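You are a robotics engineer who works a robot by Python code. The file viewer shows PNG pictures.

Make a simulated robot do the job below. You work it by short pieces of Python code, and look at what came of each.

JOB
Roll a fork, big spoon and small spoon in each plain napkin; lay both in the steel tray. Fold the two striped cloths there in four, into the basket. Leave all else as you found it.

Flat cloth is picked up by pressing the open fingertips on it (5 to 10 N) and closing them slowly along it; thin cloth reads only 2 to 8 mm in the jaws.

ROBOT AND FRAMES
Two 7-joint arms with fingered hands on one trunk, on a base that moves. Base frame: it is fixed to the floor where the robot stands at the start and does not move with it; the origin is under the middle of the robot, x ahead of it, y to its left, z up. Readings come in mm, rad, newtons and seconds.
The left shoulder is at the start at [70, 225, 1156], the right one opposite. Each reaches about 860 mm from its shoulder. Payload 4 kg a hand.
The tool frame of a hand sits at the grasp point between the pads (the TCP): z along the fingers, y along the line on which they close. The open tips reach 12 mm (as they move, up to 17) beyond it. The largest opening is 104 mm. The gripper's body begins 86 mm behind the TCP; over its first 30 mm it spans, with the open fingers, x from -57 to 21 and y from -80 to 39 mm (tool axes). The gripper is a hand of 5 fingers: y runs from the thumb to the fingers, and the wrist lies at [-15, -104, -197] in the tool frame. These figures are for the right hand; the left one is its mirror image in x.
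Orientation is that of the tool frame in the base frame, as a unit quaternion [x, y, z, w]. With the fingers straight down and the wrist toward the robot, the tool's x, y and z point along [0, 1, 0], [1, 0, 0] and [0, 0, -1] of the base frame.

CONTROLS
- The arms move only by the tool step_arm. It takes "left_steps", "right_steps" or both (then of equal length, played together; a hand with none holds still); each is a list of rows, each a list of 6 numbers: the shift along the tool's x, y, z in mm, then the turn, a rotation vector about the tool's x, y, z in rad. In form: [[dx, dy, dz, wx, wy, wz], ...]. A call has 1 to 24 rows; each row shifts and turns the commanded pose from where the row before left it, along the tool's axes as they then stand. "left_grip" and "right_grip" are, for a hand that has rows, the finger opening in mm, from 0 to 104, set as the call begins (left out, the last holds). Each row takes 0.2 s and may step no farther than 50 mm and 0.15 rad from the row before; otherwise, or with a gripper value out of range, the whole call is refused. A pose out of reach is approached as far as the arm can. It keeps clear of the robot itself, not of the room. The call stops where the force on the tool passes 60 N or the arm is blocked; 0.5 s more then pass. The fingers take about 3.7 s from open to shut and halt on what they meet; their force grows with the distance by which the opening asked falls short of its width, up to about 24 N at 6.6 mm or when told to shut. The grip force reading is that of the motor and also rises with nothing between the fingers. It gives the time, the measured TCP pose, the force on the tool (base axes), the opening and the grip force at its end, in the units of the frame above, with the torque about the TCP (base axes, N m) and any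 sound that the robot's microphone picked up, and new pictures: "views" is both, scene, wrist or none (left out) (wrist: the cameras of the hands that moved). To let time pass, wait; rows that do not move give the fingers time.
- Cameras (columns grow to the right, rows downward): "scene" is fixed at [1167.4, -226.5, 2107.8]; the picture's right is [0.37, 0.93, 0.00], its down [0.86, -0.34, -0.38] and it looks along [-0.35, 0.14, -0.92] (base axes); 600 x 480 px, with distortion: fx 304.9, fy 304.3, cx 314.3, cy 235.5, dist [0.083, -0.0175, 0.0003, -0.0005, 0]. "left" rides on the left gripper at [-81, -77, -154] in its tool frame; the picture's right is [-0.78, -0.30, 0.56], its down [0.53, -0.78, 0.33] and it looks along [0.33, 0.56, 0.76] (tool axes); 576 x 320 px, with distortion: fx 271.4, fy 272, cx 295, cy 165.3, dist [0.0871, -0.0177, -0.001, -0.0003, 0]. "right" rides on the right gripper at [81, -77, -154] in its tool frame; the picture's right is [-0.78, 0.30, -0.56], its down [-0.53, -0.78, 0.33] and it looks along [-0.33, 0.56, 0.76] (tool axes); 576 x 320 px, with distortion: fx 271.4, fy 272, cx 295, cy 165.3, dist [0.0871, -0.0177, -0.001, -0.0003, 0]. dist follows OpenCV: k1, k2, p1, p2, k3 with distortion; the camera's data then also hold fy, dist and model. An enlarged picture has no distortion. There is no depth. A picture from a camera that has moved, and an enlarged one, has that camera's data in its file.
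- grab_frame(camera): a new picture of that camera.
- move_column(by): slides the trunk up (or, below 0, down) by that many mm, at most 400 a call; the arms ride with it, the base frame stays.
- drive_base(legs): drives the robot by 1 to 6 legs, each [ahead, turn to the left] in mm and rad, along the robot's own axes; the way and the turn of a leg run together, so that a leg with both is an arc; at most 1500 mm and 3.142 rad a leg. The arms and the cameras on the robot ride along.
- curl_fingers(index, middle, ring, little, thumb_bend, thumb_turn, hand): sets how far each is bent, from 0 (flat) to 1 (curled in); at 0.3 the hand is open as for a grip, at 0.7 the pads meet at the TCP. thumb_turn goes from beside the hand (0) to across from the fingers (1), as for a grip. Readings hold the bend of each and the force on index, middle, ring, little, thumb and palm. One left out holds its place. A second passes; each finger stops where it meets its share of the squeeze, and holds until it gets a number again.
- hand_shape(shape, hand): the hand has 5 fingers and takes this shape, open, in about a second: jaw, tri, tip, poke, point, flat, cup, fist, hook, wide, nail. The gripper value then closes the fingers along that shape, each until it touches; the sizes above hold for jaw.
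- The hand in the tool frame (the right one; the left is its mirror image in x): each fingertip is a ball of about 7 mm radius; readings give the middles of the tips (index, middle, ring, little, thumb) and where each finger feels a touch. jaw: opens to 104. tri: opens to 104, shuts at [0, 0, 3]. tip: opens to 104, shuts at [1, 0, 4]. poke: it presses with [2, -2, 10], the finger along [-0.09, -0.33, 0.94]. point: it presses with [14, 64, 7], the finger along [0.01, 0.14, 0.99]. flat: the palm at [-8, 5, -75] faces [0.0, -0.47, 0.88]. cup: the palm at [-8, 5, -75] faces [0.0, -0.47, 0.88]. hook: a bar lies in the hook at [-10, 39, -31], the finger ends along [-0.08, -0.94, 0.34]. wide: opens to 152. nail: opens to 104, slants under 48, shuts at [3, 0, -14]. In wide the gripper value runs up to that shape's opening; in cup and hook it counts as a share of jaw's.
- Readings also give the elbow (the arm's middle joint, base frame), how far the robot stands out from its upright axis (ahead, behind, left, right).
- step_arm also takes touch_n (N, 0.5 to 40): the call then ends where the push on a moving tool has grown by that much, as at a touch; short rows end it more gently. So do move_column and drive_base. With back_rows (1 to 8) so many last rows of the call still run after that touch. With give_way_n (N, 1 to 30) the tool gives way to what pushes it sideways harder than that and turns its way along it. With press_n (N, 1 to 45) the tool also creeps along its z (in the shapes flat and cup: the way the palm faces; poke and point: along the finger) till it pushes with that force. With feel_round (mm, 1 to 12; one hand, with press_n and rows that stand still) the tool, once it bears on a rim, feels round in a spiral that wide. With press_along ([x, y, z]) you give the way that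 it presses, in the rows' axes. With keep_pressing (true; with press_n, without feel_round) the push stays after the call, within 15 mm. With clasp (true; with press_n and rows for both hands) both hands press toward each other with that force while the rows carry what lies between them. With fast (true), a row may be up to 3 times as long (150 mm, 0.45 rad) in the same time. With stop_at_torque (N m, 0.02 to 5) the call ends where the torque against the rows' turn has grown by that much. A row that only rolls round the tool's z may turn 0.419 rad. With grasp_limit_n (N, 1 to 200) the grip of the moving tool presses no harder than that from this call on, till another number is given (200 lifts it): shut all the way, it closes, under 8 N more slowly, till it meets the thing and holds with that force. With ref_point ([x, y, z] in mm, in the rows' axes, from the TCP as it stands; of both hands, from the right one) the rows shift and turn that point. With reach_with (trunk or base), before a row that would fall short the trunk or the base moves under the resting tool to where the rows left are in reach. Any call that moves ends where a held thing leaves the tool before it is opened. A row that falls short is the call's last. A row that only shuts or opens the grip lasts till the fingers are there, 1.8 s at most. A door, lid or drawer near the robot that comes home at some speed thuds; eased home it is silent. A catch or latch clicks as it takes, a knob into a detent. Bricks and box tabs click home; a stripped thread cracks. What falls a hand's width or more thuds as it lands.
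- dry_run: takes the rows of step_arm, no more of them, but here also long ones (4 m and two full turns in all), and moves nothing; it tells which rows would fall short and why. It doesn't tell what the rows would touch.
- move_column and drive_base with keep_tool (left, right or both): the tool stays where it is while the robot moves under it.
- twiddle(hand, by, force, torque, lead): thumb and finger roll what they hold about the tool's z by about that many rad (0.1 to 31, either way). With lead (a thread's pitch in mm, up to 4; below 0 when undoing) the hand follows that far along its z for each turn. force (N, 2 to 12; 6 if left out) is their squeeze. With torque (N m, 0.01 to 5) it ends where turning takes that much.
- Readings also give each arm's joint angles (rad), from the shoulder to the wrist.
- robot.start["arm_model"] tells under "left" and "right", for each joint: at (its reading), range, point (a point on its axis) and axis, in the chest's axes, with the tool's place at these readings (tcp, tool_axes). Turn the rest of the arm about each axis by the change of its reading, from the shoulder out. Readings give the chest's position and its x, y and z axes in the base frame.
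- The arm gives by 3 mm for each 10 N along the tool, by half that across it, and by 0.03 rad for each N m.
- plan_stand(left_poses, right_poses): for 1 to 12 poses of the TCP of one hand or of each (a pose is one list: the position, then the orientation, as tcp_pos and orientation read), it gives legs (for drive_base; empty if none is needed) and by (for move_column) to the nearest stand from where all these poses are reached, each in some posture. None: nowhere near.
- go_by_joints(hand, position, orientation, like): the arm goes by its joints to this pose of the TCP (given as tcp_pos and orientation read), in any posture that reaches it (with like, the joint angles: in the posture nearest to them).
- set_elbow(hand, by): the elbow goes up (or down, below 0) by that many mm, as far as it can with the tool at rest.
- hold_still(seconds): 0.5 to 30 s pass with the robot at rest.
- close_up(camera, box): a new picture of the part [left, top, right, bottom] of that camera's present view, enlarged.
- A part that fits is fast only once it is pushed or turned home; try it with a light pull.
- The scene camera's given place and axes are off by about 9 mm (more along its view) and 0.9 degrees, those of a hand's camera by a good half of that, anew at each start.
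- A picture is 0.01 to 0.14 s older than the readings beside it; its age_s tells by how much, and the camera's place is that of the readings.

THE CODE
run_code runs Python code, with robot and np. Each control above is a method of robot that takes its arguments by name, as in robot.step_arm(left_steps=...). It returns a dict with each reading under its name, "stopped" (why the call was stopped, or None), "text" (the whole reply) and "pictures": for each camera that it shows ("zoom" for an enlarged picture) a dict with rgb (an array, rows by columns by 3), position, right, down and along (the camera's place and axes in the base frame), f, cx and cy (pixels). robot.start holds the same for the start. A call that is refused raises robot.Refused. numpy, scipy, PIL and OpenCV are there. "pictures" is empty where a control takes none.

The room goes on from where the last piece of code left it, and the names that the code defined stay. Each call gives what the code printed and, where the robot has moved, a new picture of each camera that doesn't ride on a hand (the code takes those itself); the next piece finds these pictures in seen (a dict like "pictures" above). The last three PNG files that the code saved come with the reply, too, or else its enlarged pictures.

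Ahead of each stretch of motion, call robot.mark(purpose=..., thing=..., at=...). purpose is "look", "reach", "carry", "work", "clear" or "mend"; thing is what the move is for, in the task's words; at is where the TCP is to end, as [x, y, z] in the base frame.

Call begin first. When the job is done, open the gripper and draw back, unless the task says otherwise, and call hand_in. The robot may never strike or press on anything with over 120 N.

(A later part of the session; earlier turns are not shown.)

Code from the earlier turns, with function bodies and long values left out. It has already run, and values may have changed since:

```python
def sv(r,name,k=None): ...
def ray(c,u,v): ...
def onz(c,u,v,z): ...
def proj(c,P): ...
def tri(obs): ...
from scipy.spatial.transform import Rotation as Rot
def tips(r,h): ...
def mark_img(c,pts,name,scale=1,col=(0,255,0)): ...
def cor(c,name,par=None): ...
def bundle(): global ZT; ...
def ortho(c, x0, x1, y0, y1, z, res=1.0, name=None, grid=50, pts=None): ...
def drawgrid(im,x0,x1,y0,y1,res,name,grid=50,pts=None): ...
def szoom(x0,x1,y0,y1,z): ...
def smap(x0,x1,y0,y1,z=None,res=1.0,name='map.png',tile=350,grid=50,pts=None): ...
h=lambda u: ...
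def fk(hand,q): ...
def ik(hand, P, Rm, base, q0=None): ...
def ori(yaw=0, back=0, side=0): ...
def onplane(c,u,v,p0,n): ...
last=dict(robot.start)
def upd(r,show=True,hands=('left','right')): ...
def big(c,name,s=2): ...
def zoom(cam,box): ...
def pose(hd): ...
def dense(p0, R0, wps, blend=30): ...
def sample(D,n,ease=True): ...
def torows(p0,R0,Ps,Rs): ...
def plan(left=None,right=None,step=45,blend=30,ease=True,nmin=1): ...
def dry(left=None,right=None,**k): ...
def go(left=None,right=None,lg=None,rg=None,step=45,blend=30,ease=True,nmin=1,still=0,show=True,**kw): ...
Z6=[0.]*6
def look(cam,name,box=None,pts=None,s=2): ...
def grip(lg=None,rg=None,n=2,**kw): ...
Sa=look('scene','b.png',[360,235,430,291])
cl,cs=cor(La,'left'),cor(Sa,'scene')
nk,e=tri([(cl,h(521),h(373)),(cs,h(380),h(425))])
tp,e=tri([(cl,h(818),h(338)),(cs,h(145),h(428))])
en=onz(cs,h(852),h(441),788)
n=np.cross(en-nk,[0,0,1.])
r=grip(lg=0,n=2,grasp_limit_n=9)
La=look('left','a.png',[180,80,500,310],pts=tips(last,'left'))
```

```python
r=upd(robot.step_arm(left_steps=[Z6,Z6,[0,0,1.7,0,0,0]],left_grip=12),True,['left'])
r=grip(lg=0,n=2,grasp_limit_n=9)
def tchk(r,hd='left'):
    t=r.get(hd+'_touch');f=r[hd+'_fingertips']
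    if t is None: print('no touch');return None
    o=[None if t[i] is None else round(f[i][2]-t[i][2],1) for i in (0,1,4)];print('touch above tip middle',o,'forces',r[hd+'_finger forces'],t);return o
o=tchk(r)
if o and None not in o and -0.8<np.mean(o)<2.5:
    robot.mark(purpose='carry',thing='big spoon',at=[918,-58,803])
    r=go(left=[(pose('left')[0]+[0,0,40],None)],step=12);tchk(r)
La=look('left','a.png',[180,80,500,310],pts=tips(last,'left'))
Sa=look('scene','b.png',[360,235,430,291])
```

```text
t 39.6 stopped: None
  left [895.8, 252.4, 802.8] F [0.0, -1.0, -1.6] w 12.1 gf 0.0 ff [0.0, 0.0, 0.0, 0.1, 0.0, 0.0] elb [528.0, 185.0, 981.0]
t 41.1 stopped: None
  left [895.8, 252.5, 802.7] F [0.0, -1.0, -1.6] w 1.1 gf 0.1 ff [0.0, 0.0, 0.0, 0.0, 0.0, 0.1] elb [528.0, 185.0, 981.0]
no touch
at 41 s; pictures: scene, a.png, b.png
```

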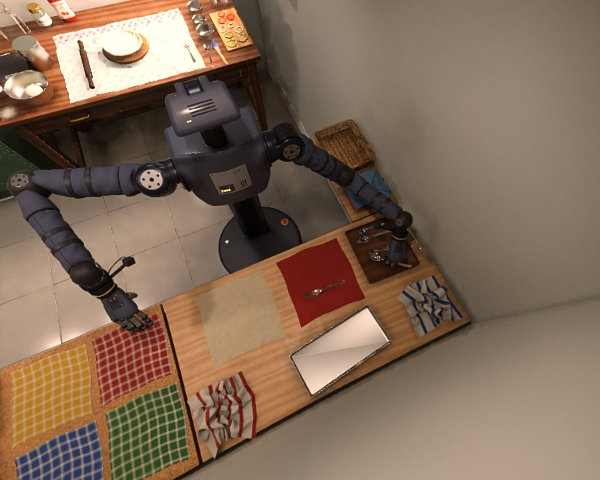

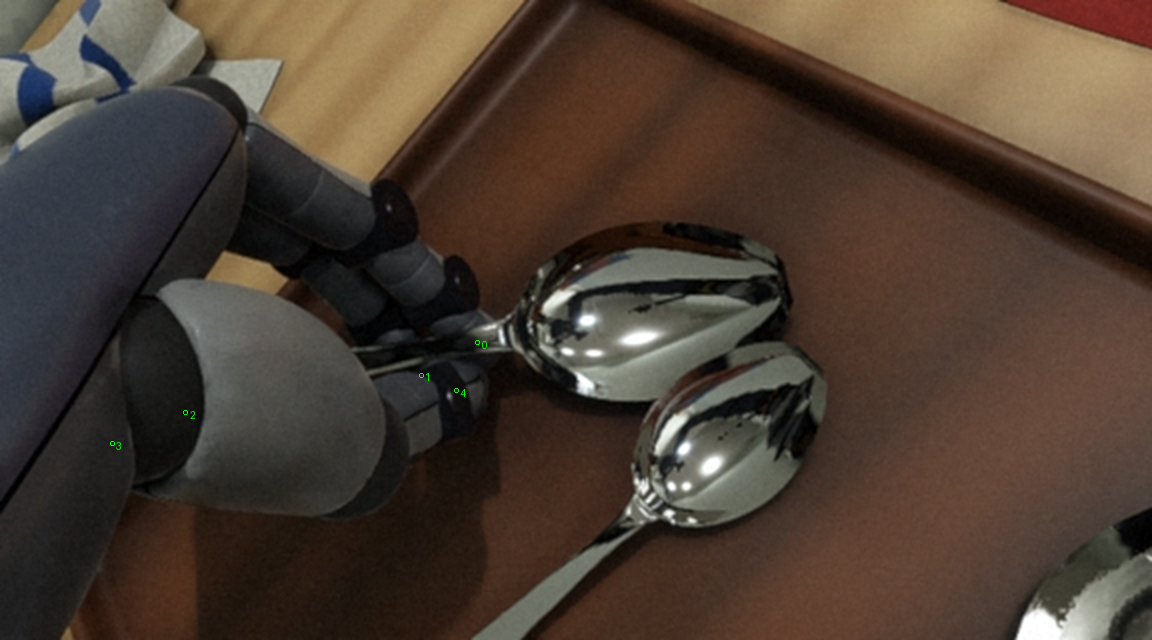

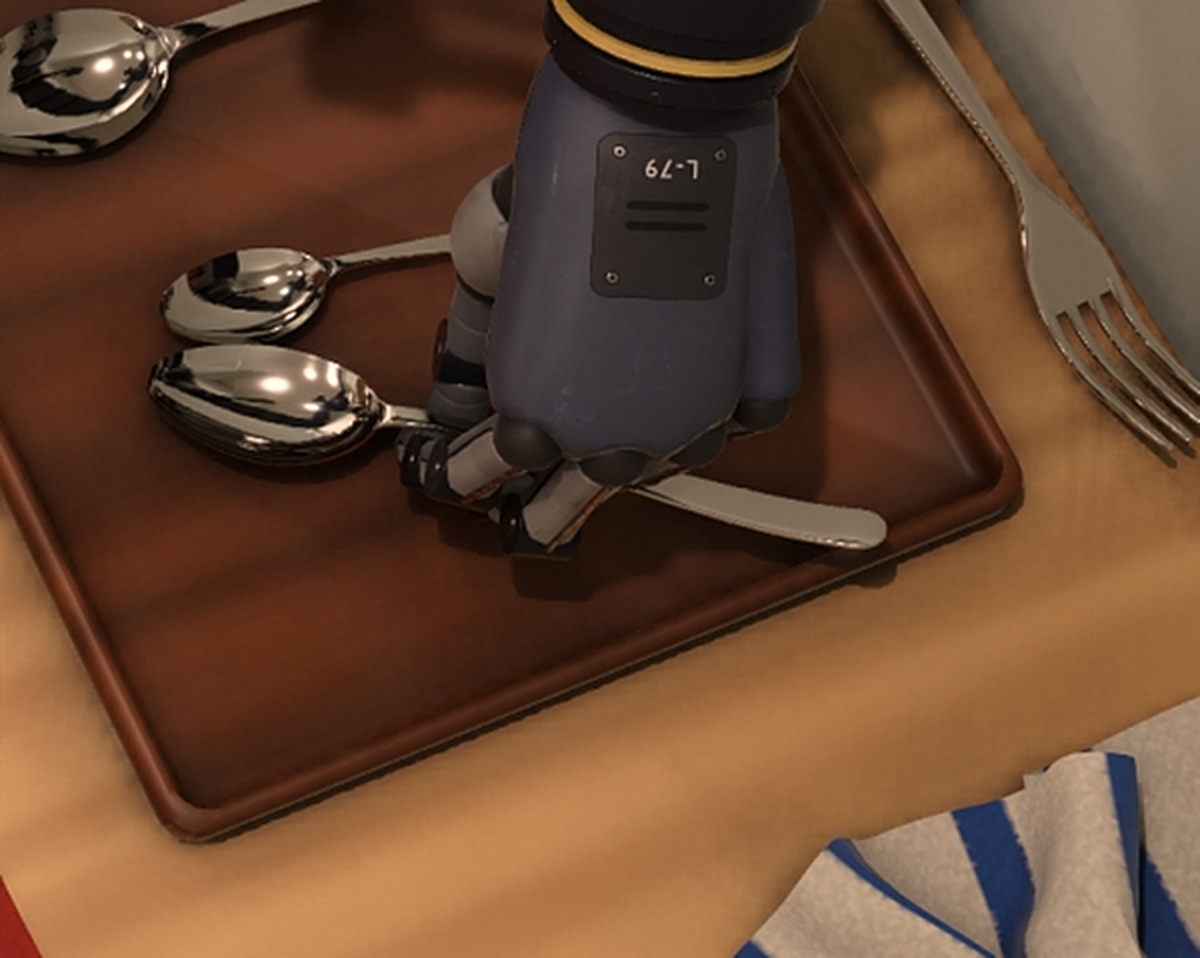

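```python
r=go(left=[((905,253,801),ori(8,0,-5))],step=20)
Sa=look('scene','c.png',[360,235,430,291])
r=grip(lg=18,n=3)
La=look('left','a.png',[180,80,500,310],pts=tips(last,'left'))
Sa=look('scene','b.png',[360,235,430,291])
```

```text
t 43.5 stopped: None
  left [904.7, 253.4, 800.7] F [0.0, -0.7, -1.5] w 0.0 gf 7.7 ff [0.0, 0.1, 0.1, 0.0, 0.1, 0.1] elb [509.0, 161.0, 957.0]
t 44.9 stopped: None
  left [904.7, 253.4, 801.0] F [0.1, -0.7, -1.5] w 16.5 gf 0.0 ff [0.0, 0.0, 0.1, 0.1, 0.1, 0.1] elb [509.0, 161.0, 957.0]
at 45 s; pictures: scene, c.png, a.png, b.png
```

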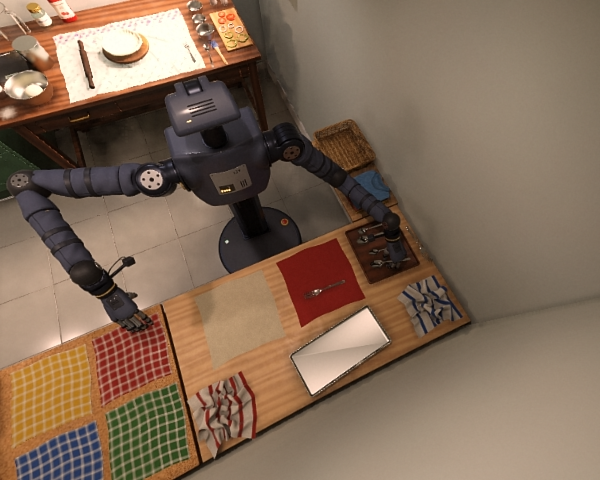

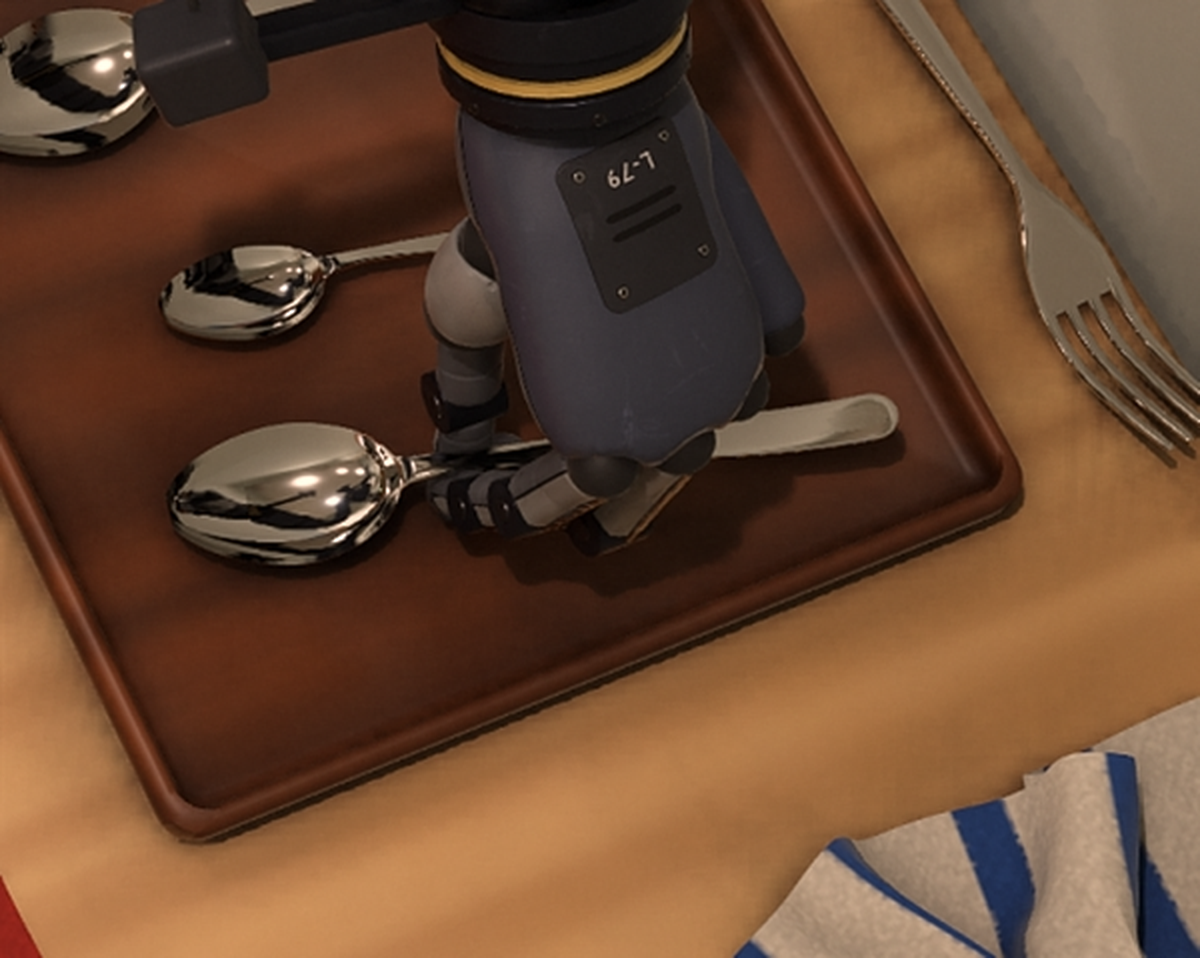

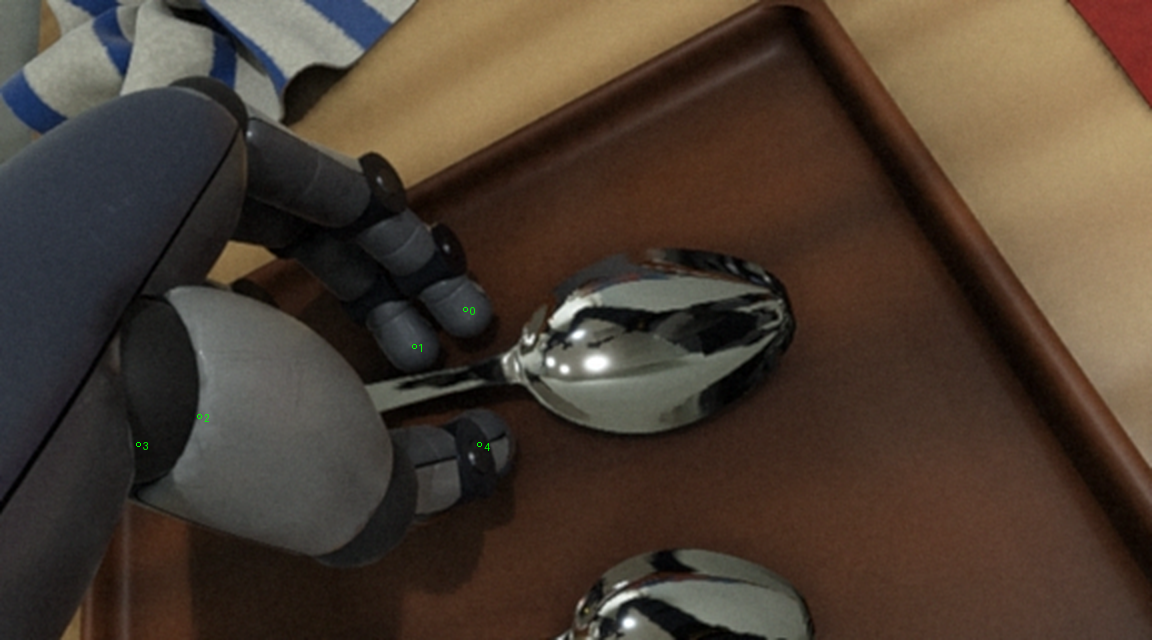

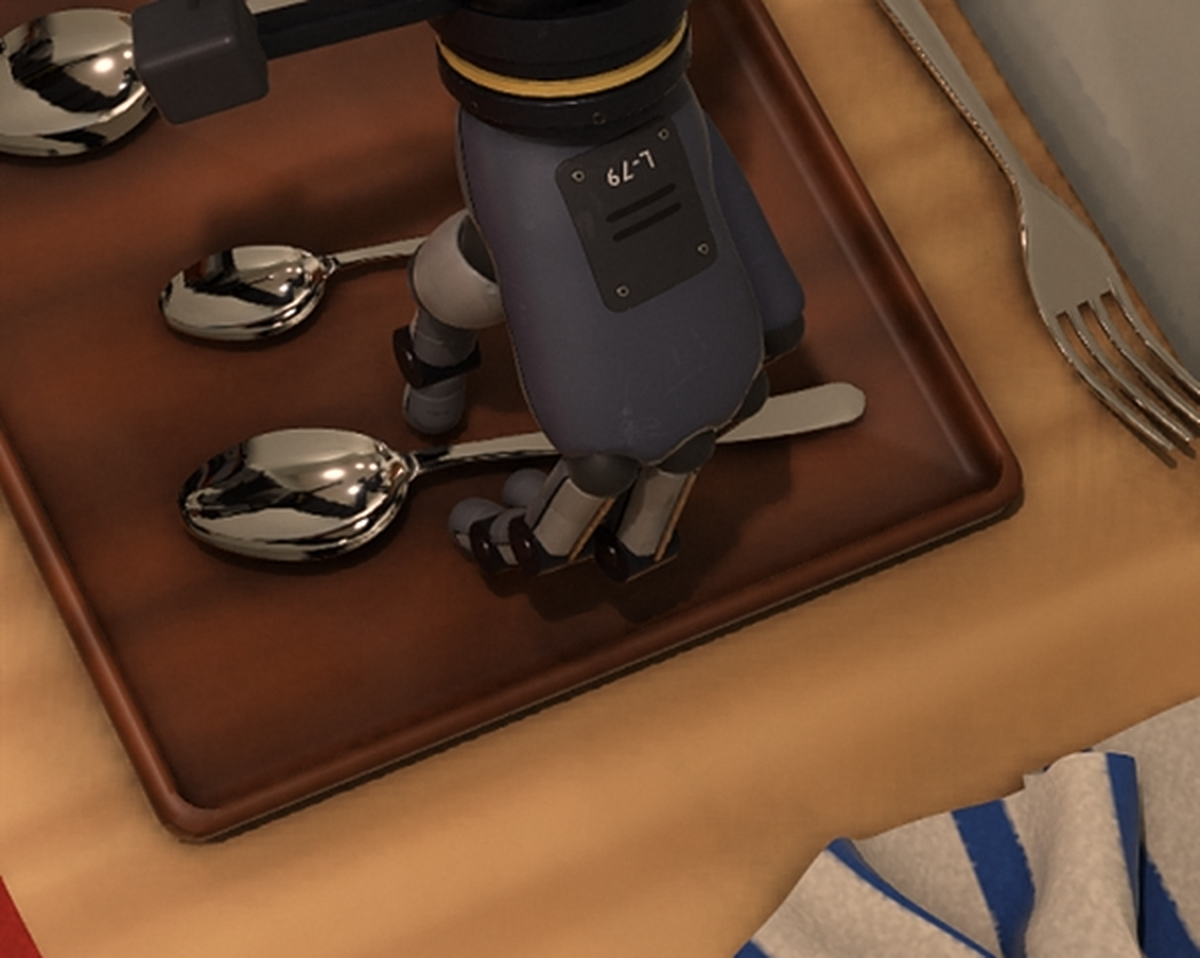

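```python
cl,cs=cor(La,'left'),cor(Sa,'scene')
nk,e=tri([(cl,h(507),h(368)),(cs,h(417),h(464))]);print(nk,e)
en=onz(cs,h(865),h(400),788);yaw=np.degrees(np.arctan2(-(en-nk)[0],(en-nk)[1]));print(en,yaw)
d=(en-nk);d[2]=0;d/=np.linalg.norm(d);g=nk+19*d;g[0]+=.6;g[2]=804.2;print(g)
r=go(left=[(g,ori(yaw,2,-4))],step=20)
r=grip(lg=0,n=3,grasp_limit_n=6);o=tchk(r);print(r['left_fingertips'])
La=look('left','a.png',[180,80,500,310],pts=tips(last,'left'))
```

```text
[900.992 238.077 803.327] [0.6427834793538443, 0.6427834793540168]
[923.321 363.827 788.   ] -10.06890883088841
[904.914 256.784 804.2  ]
t 46.6 stopped: None
  left [905.3, 256.3, 804.3] F [-1.5, -2.0, 1.6] w 16.7 gf 0.0 ff [0.0, 0.0, 0.0, 0.0, 0.0, 0.0] elb [517.0, 179.0, 973.0]
t 48.3 stopped: None
  left [905.0, 256.4, 804.8] F [-0.2, -1.4, 1.5] w 2.2 gf 5.9 ff [2.6, 2.4, 0.1, 0.0, 5.3, 0.0] elb [517.0, 179.0, 973.0]
touch above tip middle [-1.4, -0.3, -3.0] forces [2.6, 2.4, 0.1, 0.0, 5.3, 0.0] [[-9.3, 2.6, 5.5], [8.3, 3.1, 4.8], None, None, [-0.1, -3.7, 5.5]]
[[-9.0, 7.7, 4.1], [8.0, 8.5, 4.5], [24.3, -6.6, -62.0], [35.5, -6.7, -68.4], [0.1, -8.9, 2.5]]
at 48 s; pictures: scene, a.png
```

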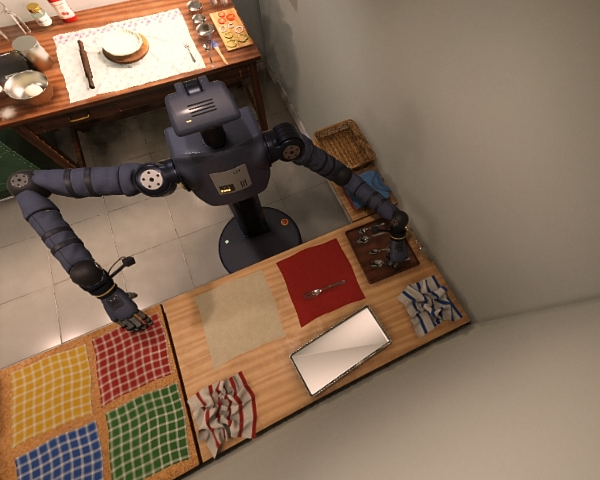

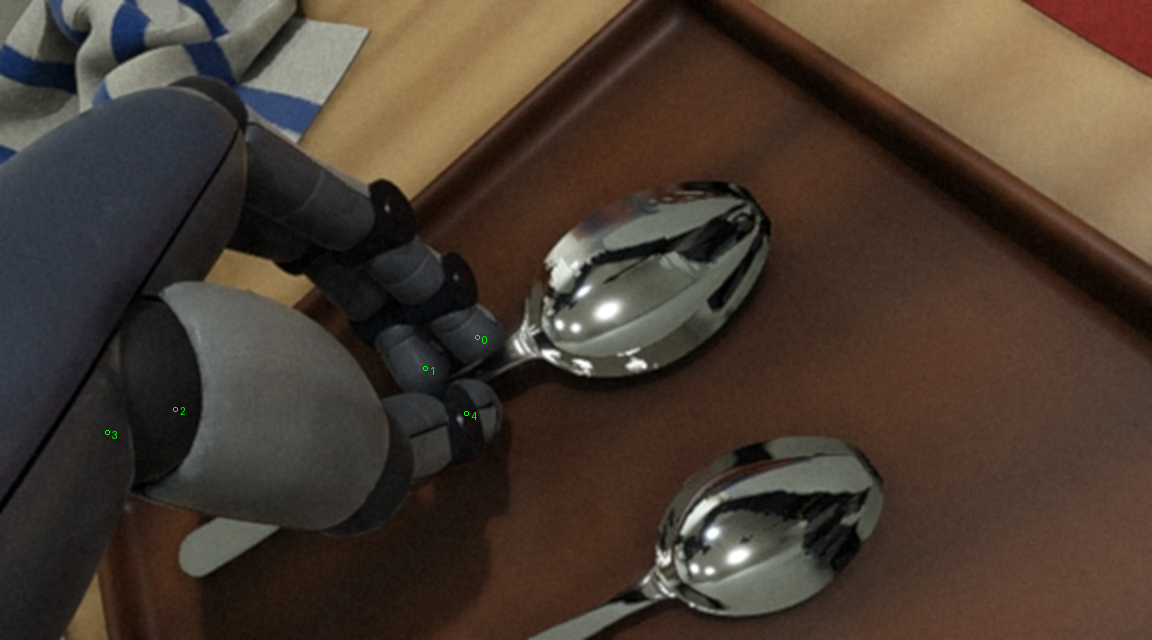

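```python
robot.mark(purpose='carry',thing='big spoon',at=[918,-58,806])
r=go(left=[(pose('left')[0]+[0,0,24],None)],step=7);o=tchk(r);print(r['left_fingertips'])
La=look('left','a.png',[180,80,500,310],pts=tips(last,'left'))
```

```text
t 49.4 stopped: stopped in row 4 (left hand): the held thing left the tool; the commanded pose is now the measured one
  left [904.5, 256.5, 825.4] F [0.6, -0.8, -1.4] w 0.0 gf 6.5 ff [0.0, 0.0, 0.0, 0.1, 0.0, 0.1] elb [515.0, 185.0, 978.0]
no touch
[[-8.4, 5.0, 2.6], [9.1, 5.2, 3.7], [25.2, -5.0, -65.0], [36.3, -6.0, -70.1], [-0.4, -4.3, 1.4]]
at 49 s; pictures: scene, a.png
```

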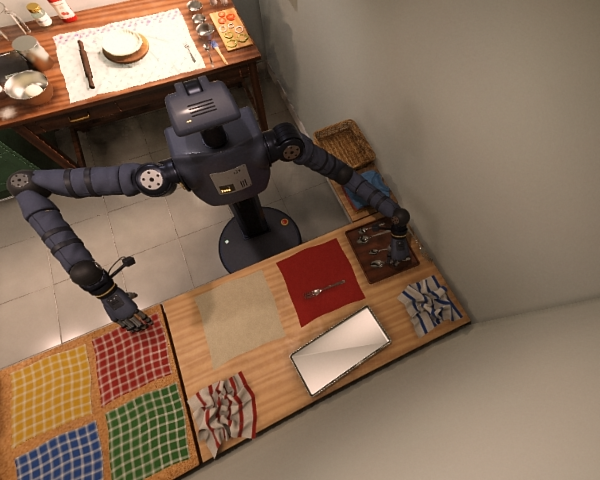

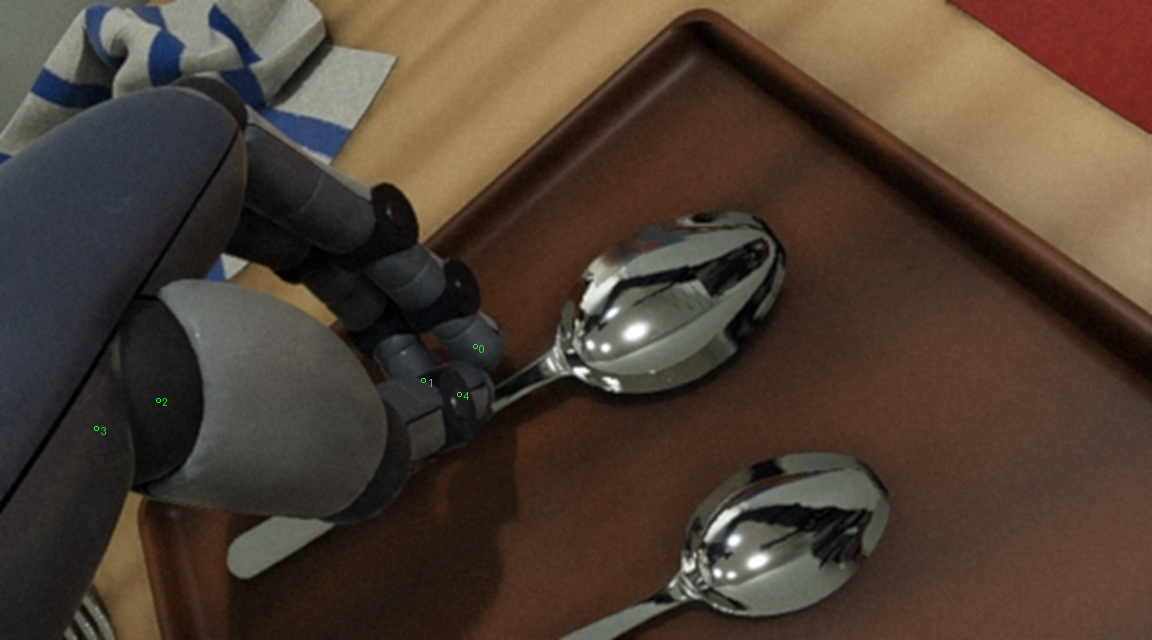

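```python
robot.mark(purpose='mend',thing='big spoon',at=[905,256,800])
r=upd(robot.hand_shape(shape='nail',hand='left'),True,['left']);print(r['left_fingertips'],r['left_bend'])
r=grip(lg=18,n=1);print(r['left_fingertips'],r['left_bend'])
if r['left_width']>20:
    r=grip(lg=18,n=1);print(r['left_fingertips'],r['left_bend'])
La=look('left','a.png',[220,110,400,250],pts=tips(last,'left'))
Sa=look('scene','b.png',[360,235,430,291])
```

```text
t 50.3 stopped: None
  left [904.5, 256.6, 825.3] F [0.6, -0.9, -1.5] w 97.7 gf 0.1 ff [0.1, 0.0, 0.0, 0.0, 0.1, 0.0] elb [515.0, 185.0, 978.0]
[[0.2, 56.9, 3.1], [9.5, -5.3, -44.7], [25.8, -7.8, -56.6], [36.3, -8.1, -62.3], [0.5, -55.5, 3.0]] [0.31, 0.92, 0.96, 0.97, 0.34, 0.98]
t 52.7 stopped: None
  left [904.5, 256.5, 825.3] F [0.6, -0.9, -1.5] w 19.4 gf 0.0 ff [0.0, 0.1, 0.0, 0.1, 0.0, 0.1] elb [515.0, 185.0, 978.0]
[[-3.0, 14.8, -14.5], [9.5, -4.1, -47.3], [24.9, -7.1, -56.0], [36.3, -7.3, -61.8], [-1.6, -18.5, -16.4]] [0.73, 0.93, 0.95, 0.96, 0.5, 1.0]
at 53 s; pictures: scene, a.png, b.png
```

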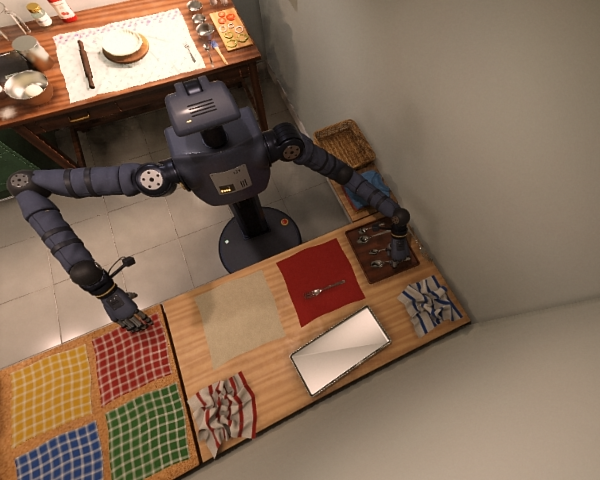

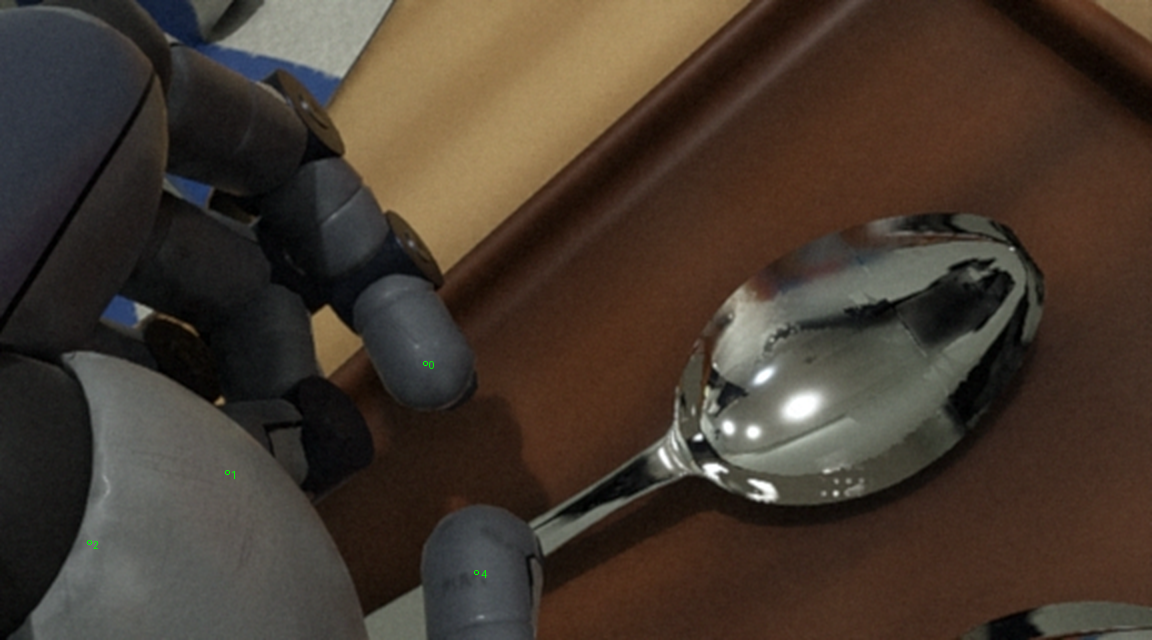

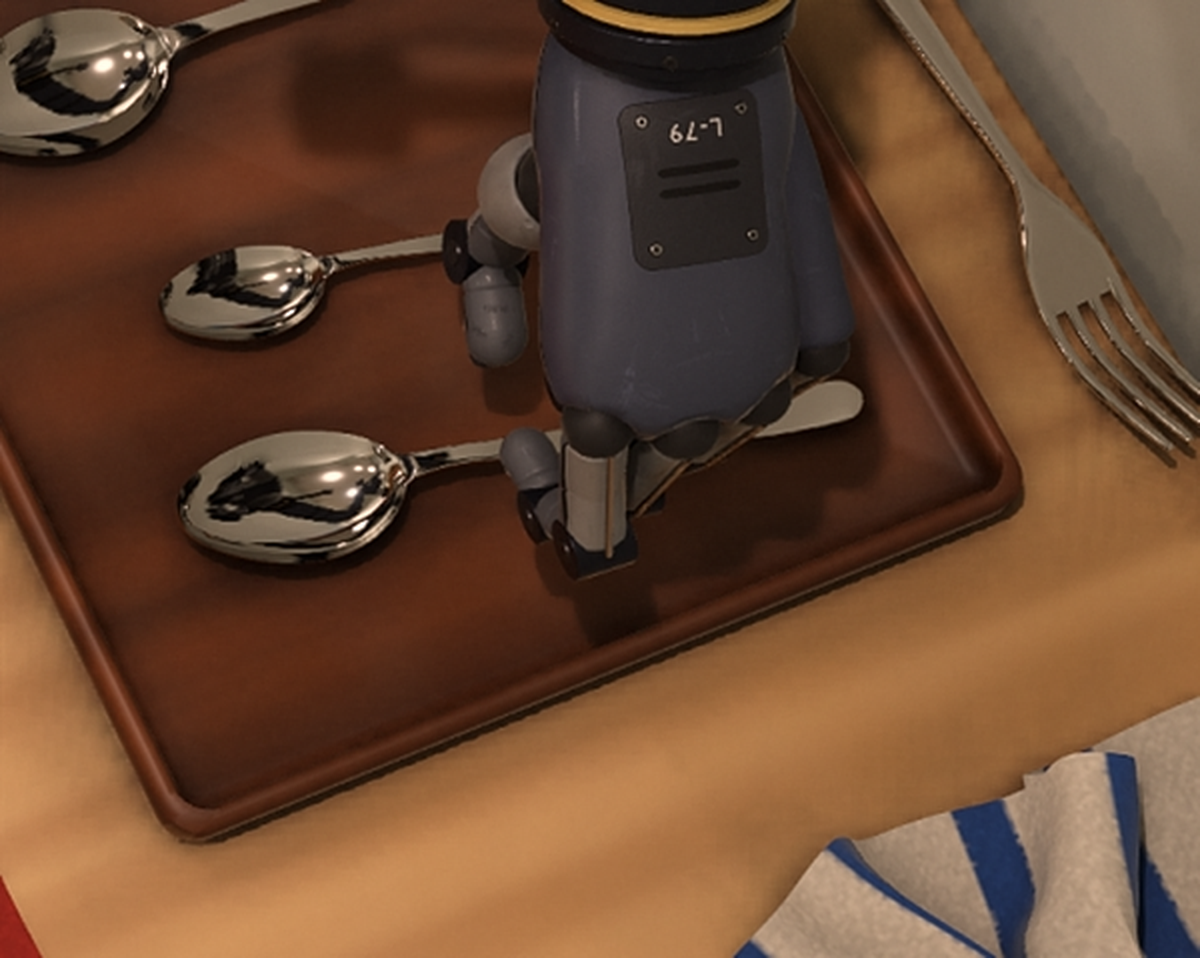

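```python
cl,cs=cor(La,'left'),cor(Sa,'scene')
nk,e=tri([(cl,h(668),h(457)),(cs,h(417),h(464))]);print(nk,e)
en=onz(cs,h(863),h(398),788);yaw=np.degrees(np.arctan2(-(en-nk)[0],(en-nk)[1]));print(en,yaw)
MID=np.array([-2.4,-1.7,-15.0])
def nail_pose(nk,en,s,zc,back=3,side=0):
    d=(en-nk);d[2]=0;d/=np.linalg.norm(d);g=nk+s*d;g[2]=zc
    Rm=ori(np.degrees(np.arctan2(-d[0],d[1])),back,side)
    return g-Rm@MID,Rm
g,Rm=nail_pose(nk,en,11,803);print(g)
r=go(left=[(g,Rm)],step=14)
print(tips(last,'left')[[0,4]])
La=look('left','a.png',[220,110,400,250],pts=tips(last,'left'))
r=grip(lg=0,n=3,grasp_limit_n=6);print(r['left_fingertips'],r.get('left_touch'))
Lb=look('left','b.png',[220,110,400,250],pts=tips(last,'left'))
```

```text
[900.916 237.559 804.034] [0.9147635611705338, 0.9147635611704051]
[922.638 363.585 788.   ] -9.779302733864851
[905.639 250.343 788.11 ]
t 54.0 stopped: None
  left [905.1, 250.5, 788.5] F [0.6, 0.4, -0.1] w 17.6 gf 0.0 ff [0.1, 0.0, 0.1, 0.0, 0.1, 0.1] elb [507.0, 172.1, 964.9]
[[919.75  244.509 803.315]
 [887.359 251.484 802.617]]
t 55.9 stopped: None
  left [905.6, 250.5, 788.9] F [0.6, 0.1, 0.9] w 2.0 gf 5.9 ff [4.5, 0.0, 0.0, 0.0, 4.4, 0.1] elb [507.0, 172.1, 964.9]
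[[-4.3, 6.0, -14.1], [8.2, -5.1, -54.9], [25.2, -7.8, -61.9], [35.4, -7.8, -68.4], [-1.8, -9.9, -16.5]] [[-4.4, 0.8, -13.8], None, None, None, [-2.8, -4.6, -11.8]]
at 56 s; pictures: scene, a.png, b.png
```

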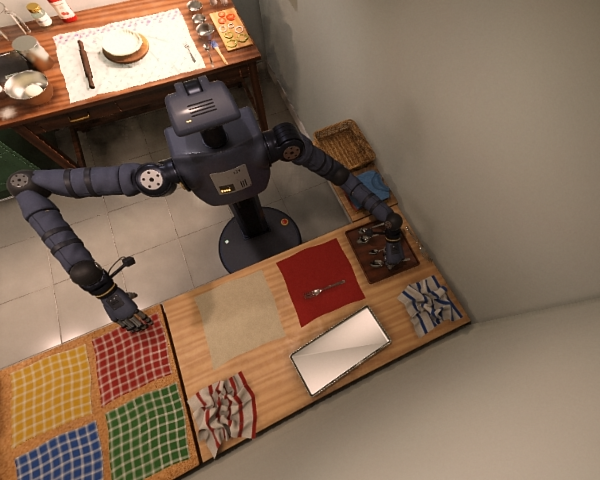

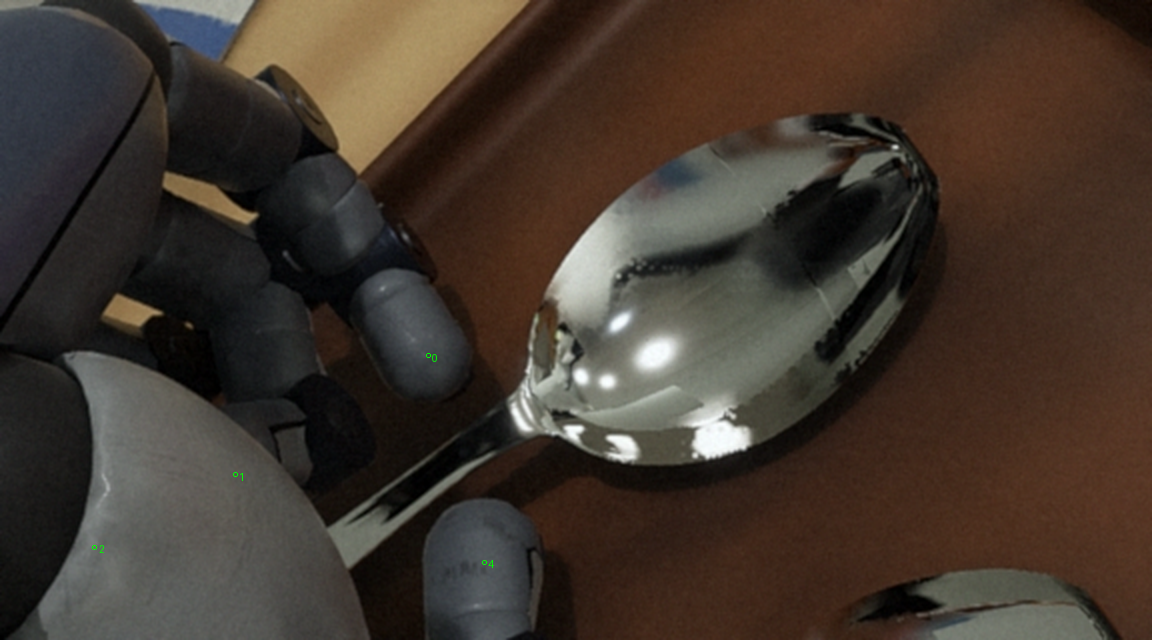

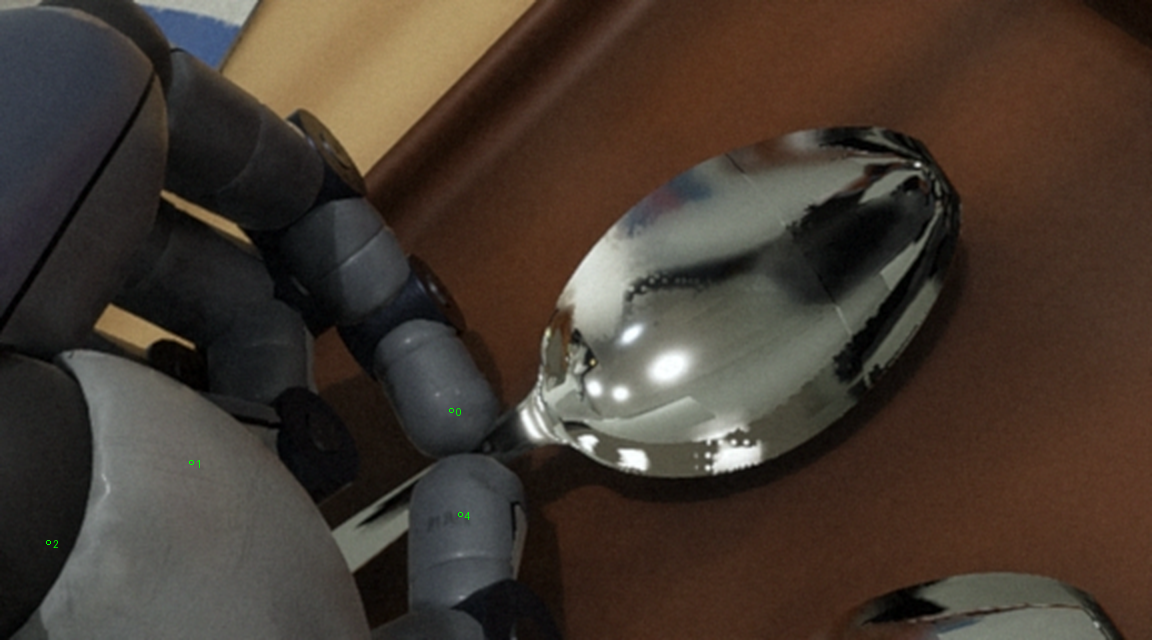

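```python
robot.mark(purpose='carry',thing='big spoon',at=[918,-66,792])
r=go(left=[(pose('left')[0]+[0,0,30],None)],step=8);print(r['left_fingertips'],r.get('left_touch'))
La=look('left','a.png',[180,80,500,310],pts=tips(last,'left'))
Sa=look('scene','b.png',[360,235,430,291])
```

```text
t 57.4 stopped: None
  left [905.6, 250.2, 818.0] F [-1.6, -1.9, -2.6] w 0.0 gf 5.0 ff [3.2, 0.1, 0.0, 0.0, 5.1, 0.1] elb [506.0, 180.0, 972.0]
[[-3.6, 4.8, -14.0], [8.6, -3.3, -56.2], [25.2, -5.1, -63.8], [36.0, -7.0, -69.4], [-3.1, -9.7, -15.4]] [[-3.7, 0.4, -11.7], None, None, None, [-4.6, -5.4, -10.0]]
at 57 s; pictures: scene, a.png, b.png
```

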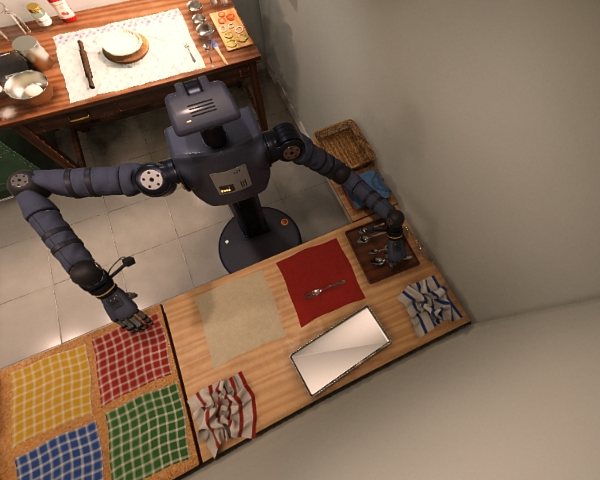

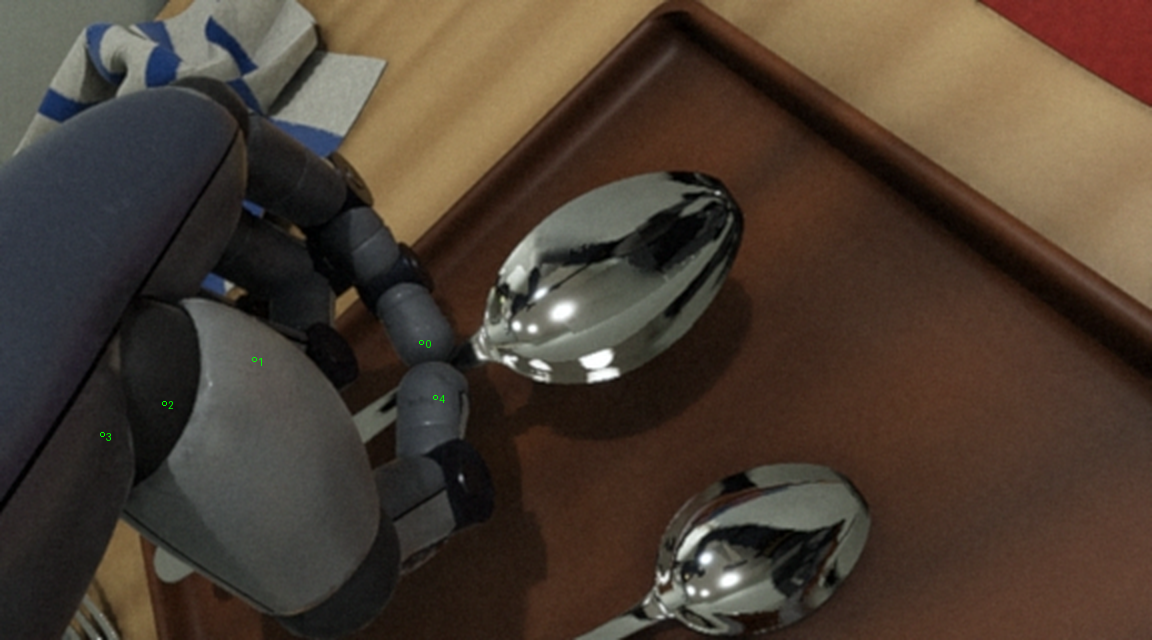

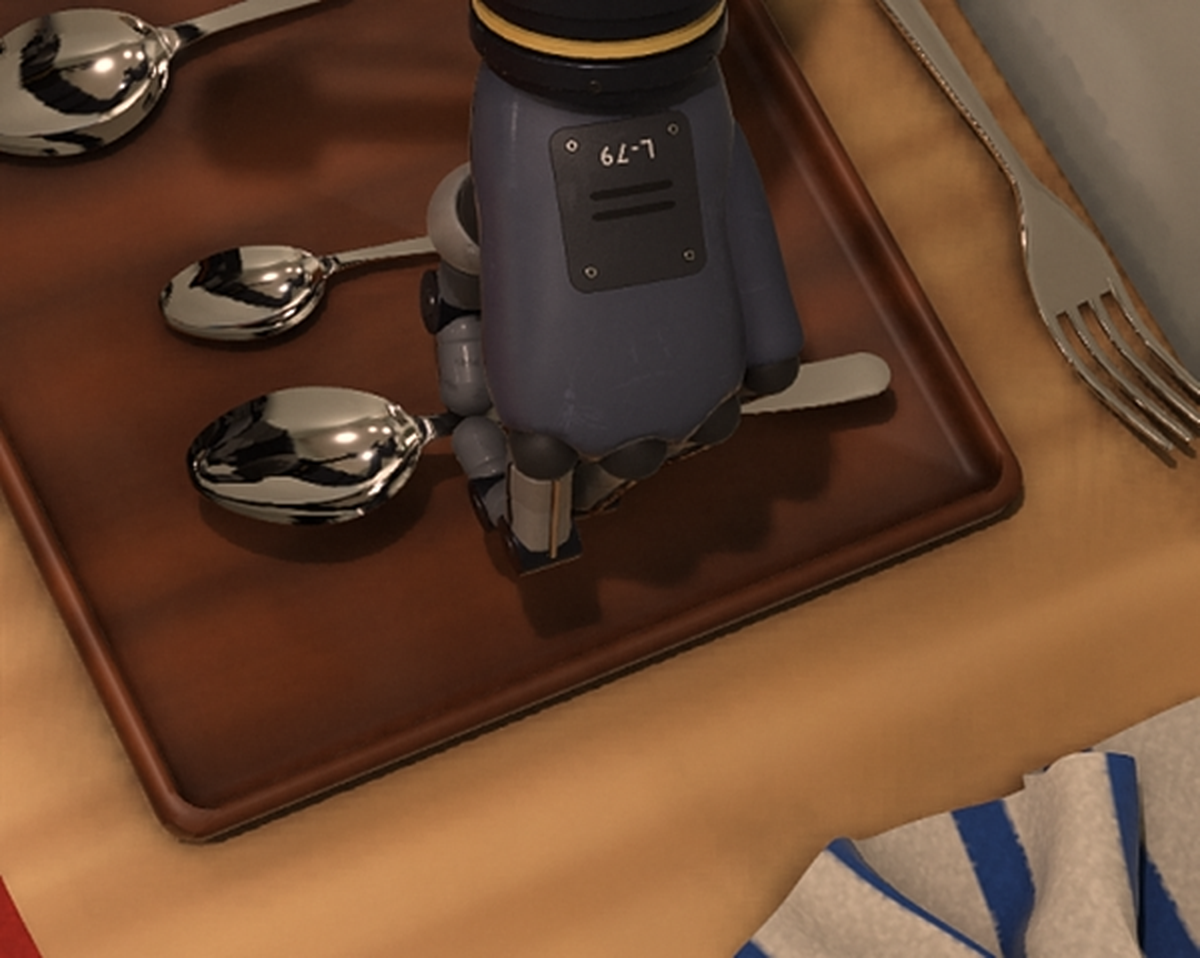

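```python
cl,cs=cor(La,'left'),cor(Sa,'scene')
p,Rm=pose('left')
pts=[tri([(cl,h(a_),h(b_)),(cs,h(c_),h(d_))]) for a_,b_,c_,d_ in [(734,190,188,460),(478,350,430,428),(158,577,891,371)]]
for P_,e in pts: print(P_,e,'tool',Rm.T@(P_-p))
HELD=[Rm.T@(P_-p) for P_,e in pts]
```

```text
[885.509 173.53  833.288] [0.2941945410788337, 0.29419454107894055] tool [-79.002  -5.815 -15.508]
[898.757 236.245 829.909] [0.43319908016823994, 0.4331990801681895] tool [-14.939  -3.726 -12.097]
[923.067 362.642 814.794] [0.6720984465596628, 0.6720984465597597] tool [113.775  -2.291   2.951]
at 57 s; pictures: none, as the robot has not moved
```

```python
def place_pose(nk_t,en_t,target,yaw,Rnow):
    # nk_t,en_t: neck and handle end in the tool frame; keeps the tilt, sets the yaw of the piece
    d=Rnow@(en_t-nk_t);y0=np.degrees(np.arctan2(-d[0],d[1]))
    Rn=Rot.from_euler('z',yaw-y0,degrees=True).as_matrix()@Rnow
    return np.array(target)-Rn@nk_t,Rn
g,Rn=place_pose(HELD[1],HELD[2],(918.2,-71,806),0.9,Rm);print(g)
r=go(left=[(p+[0,0,18],None),([g[0],g[1],836],Rn),(g,None)],step=26,blend=30);print(r['left_fingertips'],r.get('left_touch'))
La=look('left','a.png',[180,80,500,310],pts=tips(last,'left'))
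Sa=look('scene','b.png',[290,260,360,316])
```

```text
[922.048 -55.942 794.091]
t 61.3 stopped: None
  left [922.5, -55.5, 793.4] F [-1.9, -1.9, -0.9] w 0.0 gf 5.0 ff [3.3, 0.0, 0.0, 0.0, 5.2, 0.0] elb [519.0, 32.0, 898.0]
[[-3.6, 4.8, -14.0], [8.6, -3.3, -56.2], [25.2, -5.1, -63.8], [36.0, -7.0, -69.4], [-3.1, -9.7, -15.4]] [[-3.6, -0.5, -10.0], None, None, None, [-4.7, -5.2, -9.1]]
at 61 s; pictures: scene, a.png, b.png
```

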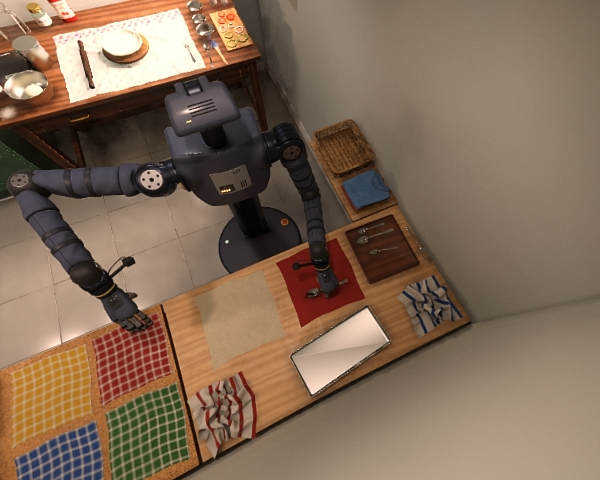

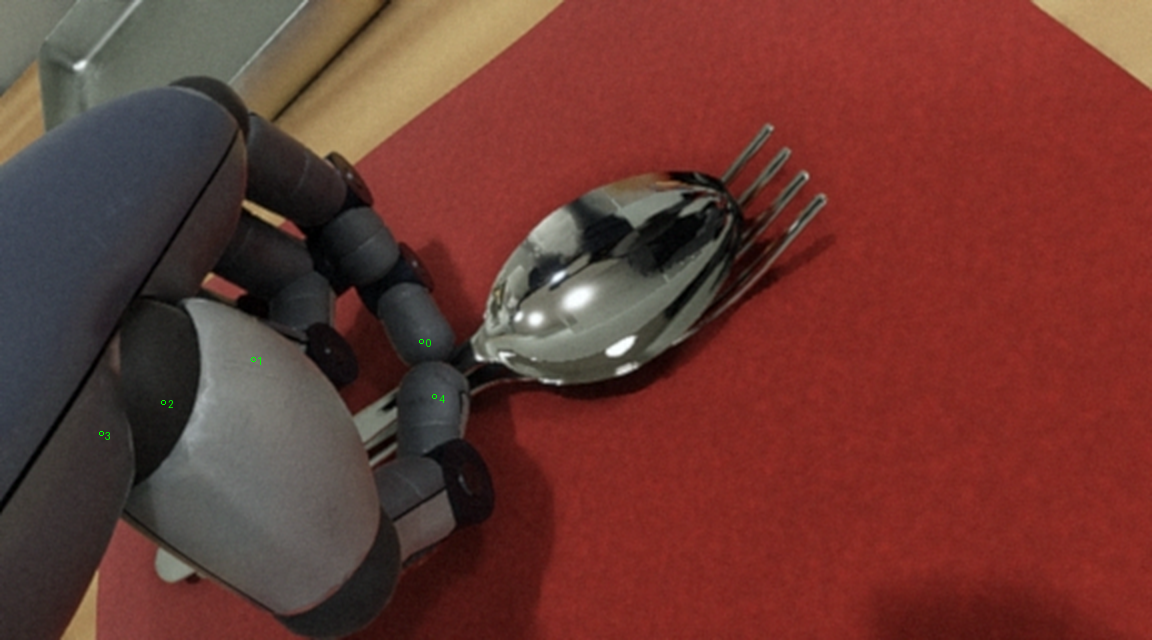

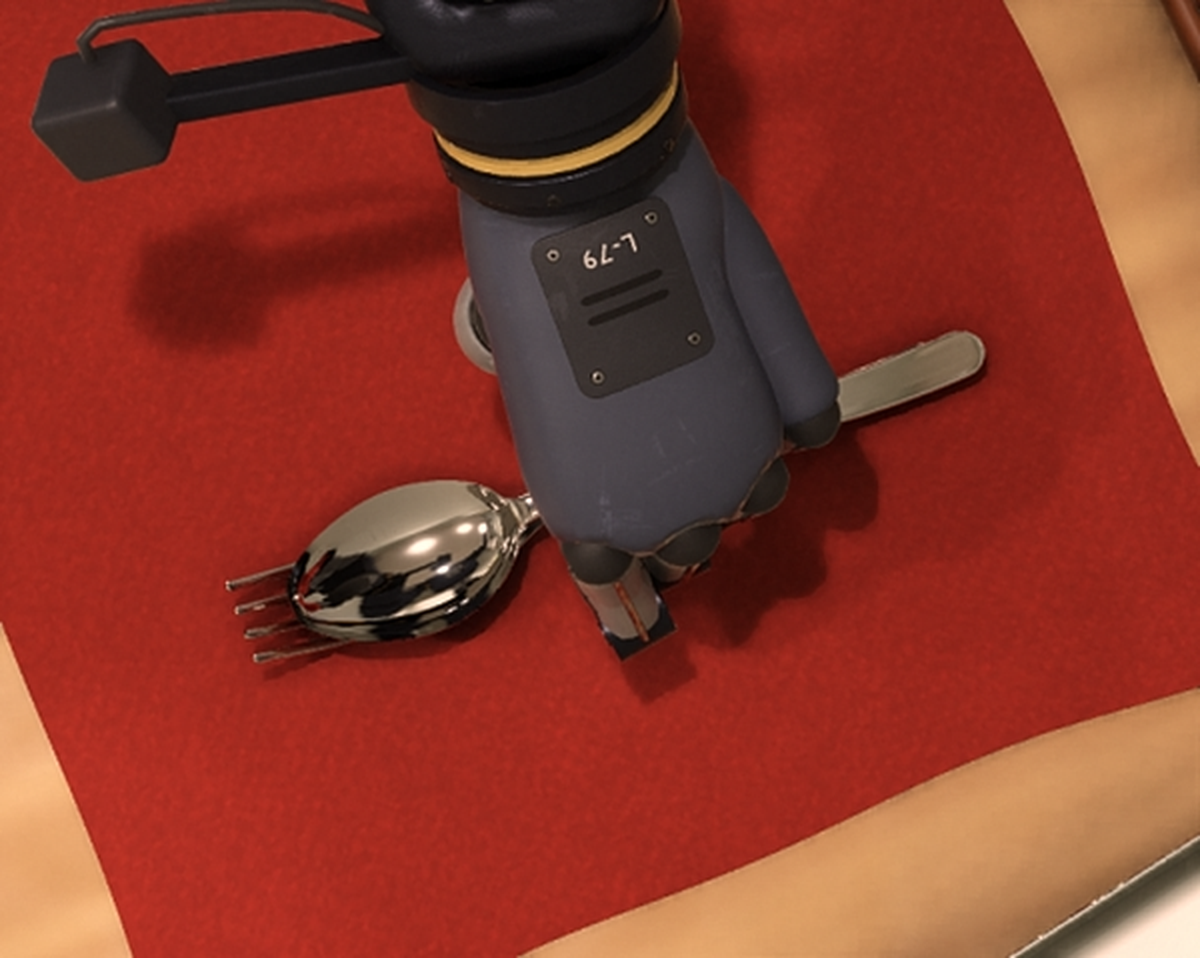

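```python
r=upd(robot.step_arm(left_steps=[[0,0,1.5,0,0,0]]),False)
robot.mark(purpose='clear',thing='big spoon',at=[922,-56,835])
r=grip(lg=19,n=1)
La=look('left','a.png',[180,80,500,310],pts=tips(last,'left'))
Sa=look('scene','b.png',[350,215,420,271])
```

```text
t 63.2 stopped: None
  left [922.5, -55.4, 792.4] F [-0.9, -1.9, -0.7] w 19.1 gf 0.0 ff [0.1, 0.1, 0.0, 0.1, 0.0, 0.0] elb [519.0, 32.0, 898.0]
at 63 s; pictures: scene, a.png, b.png
```

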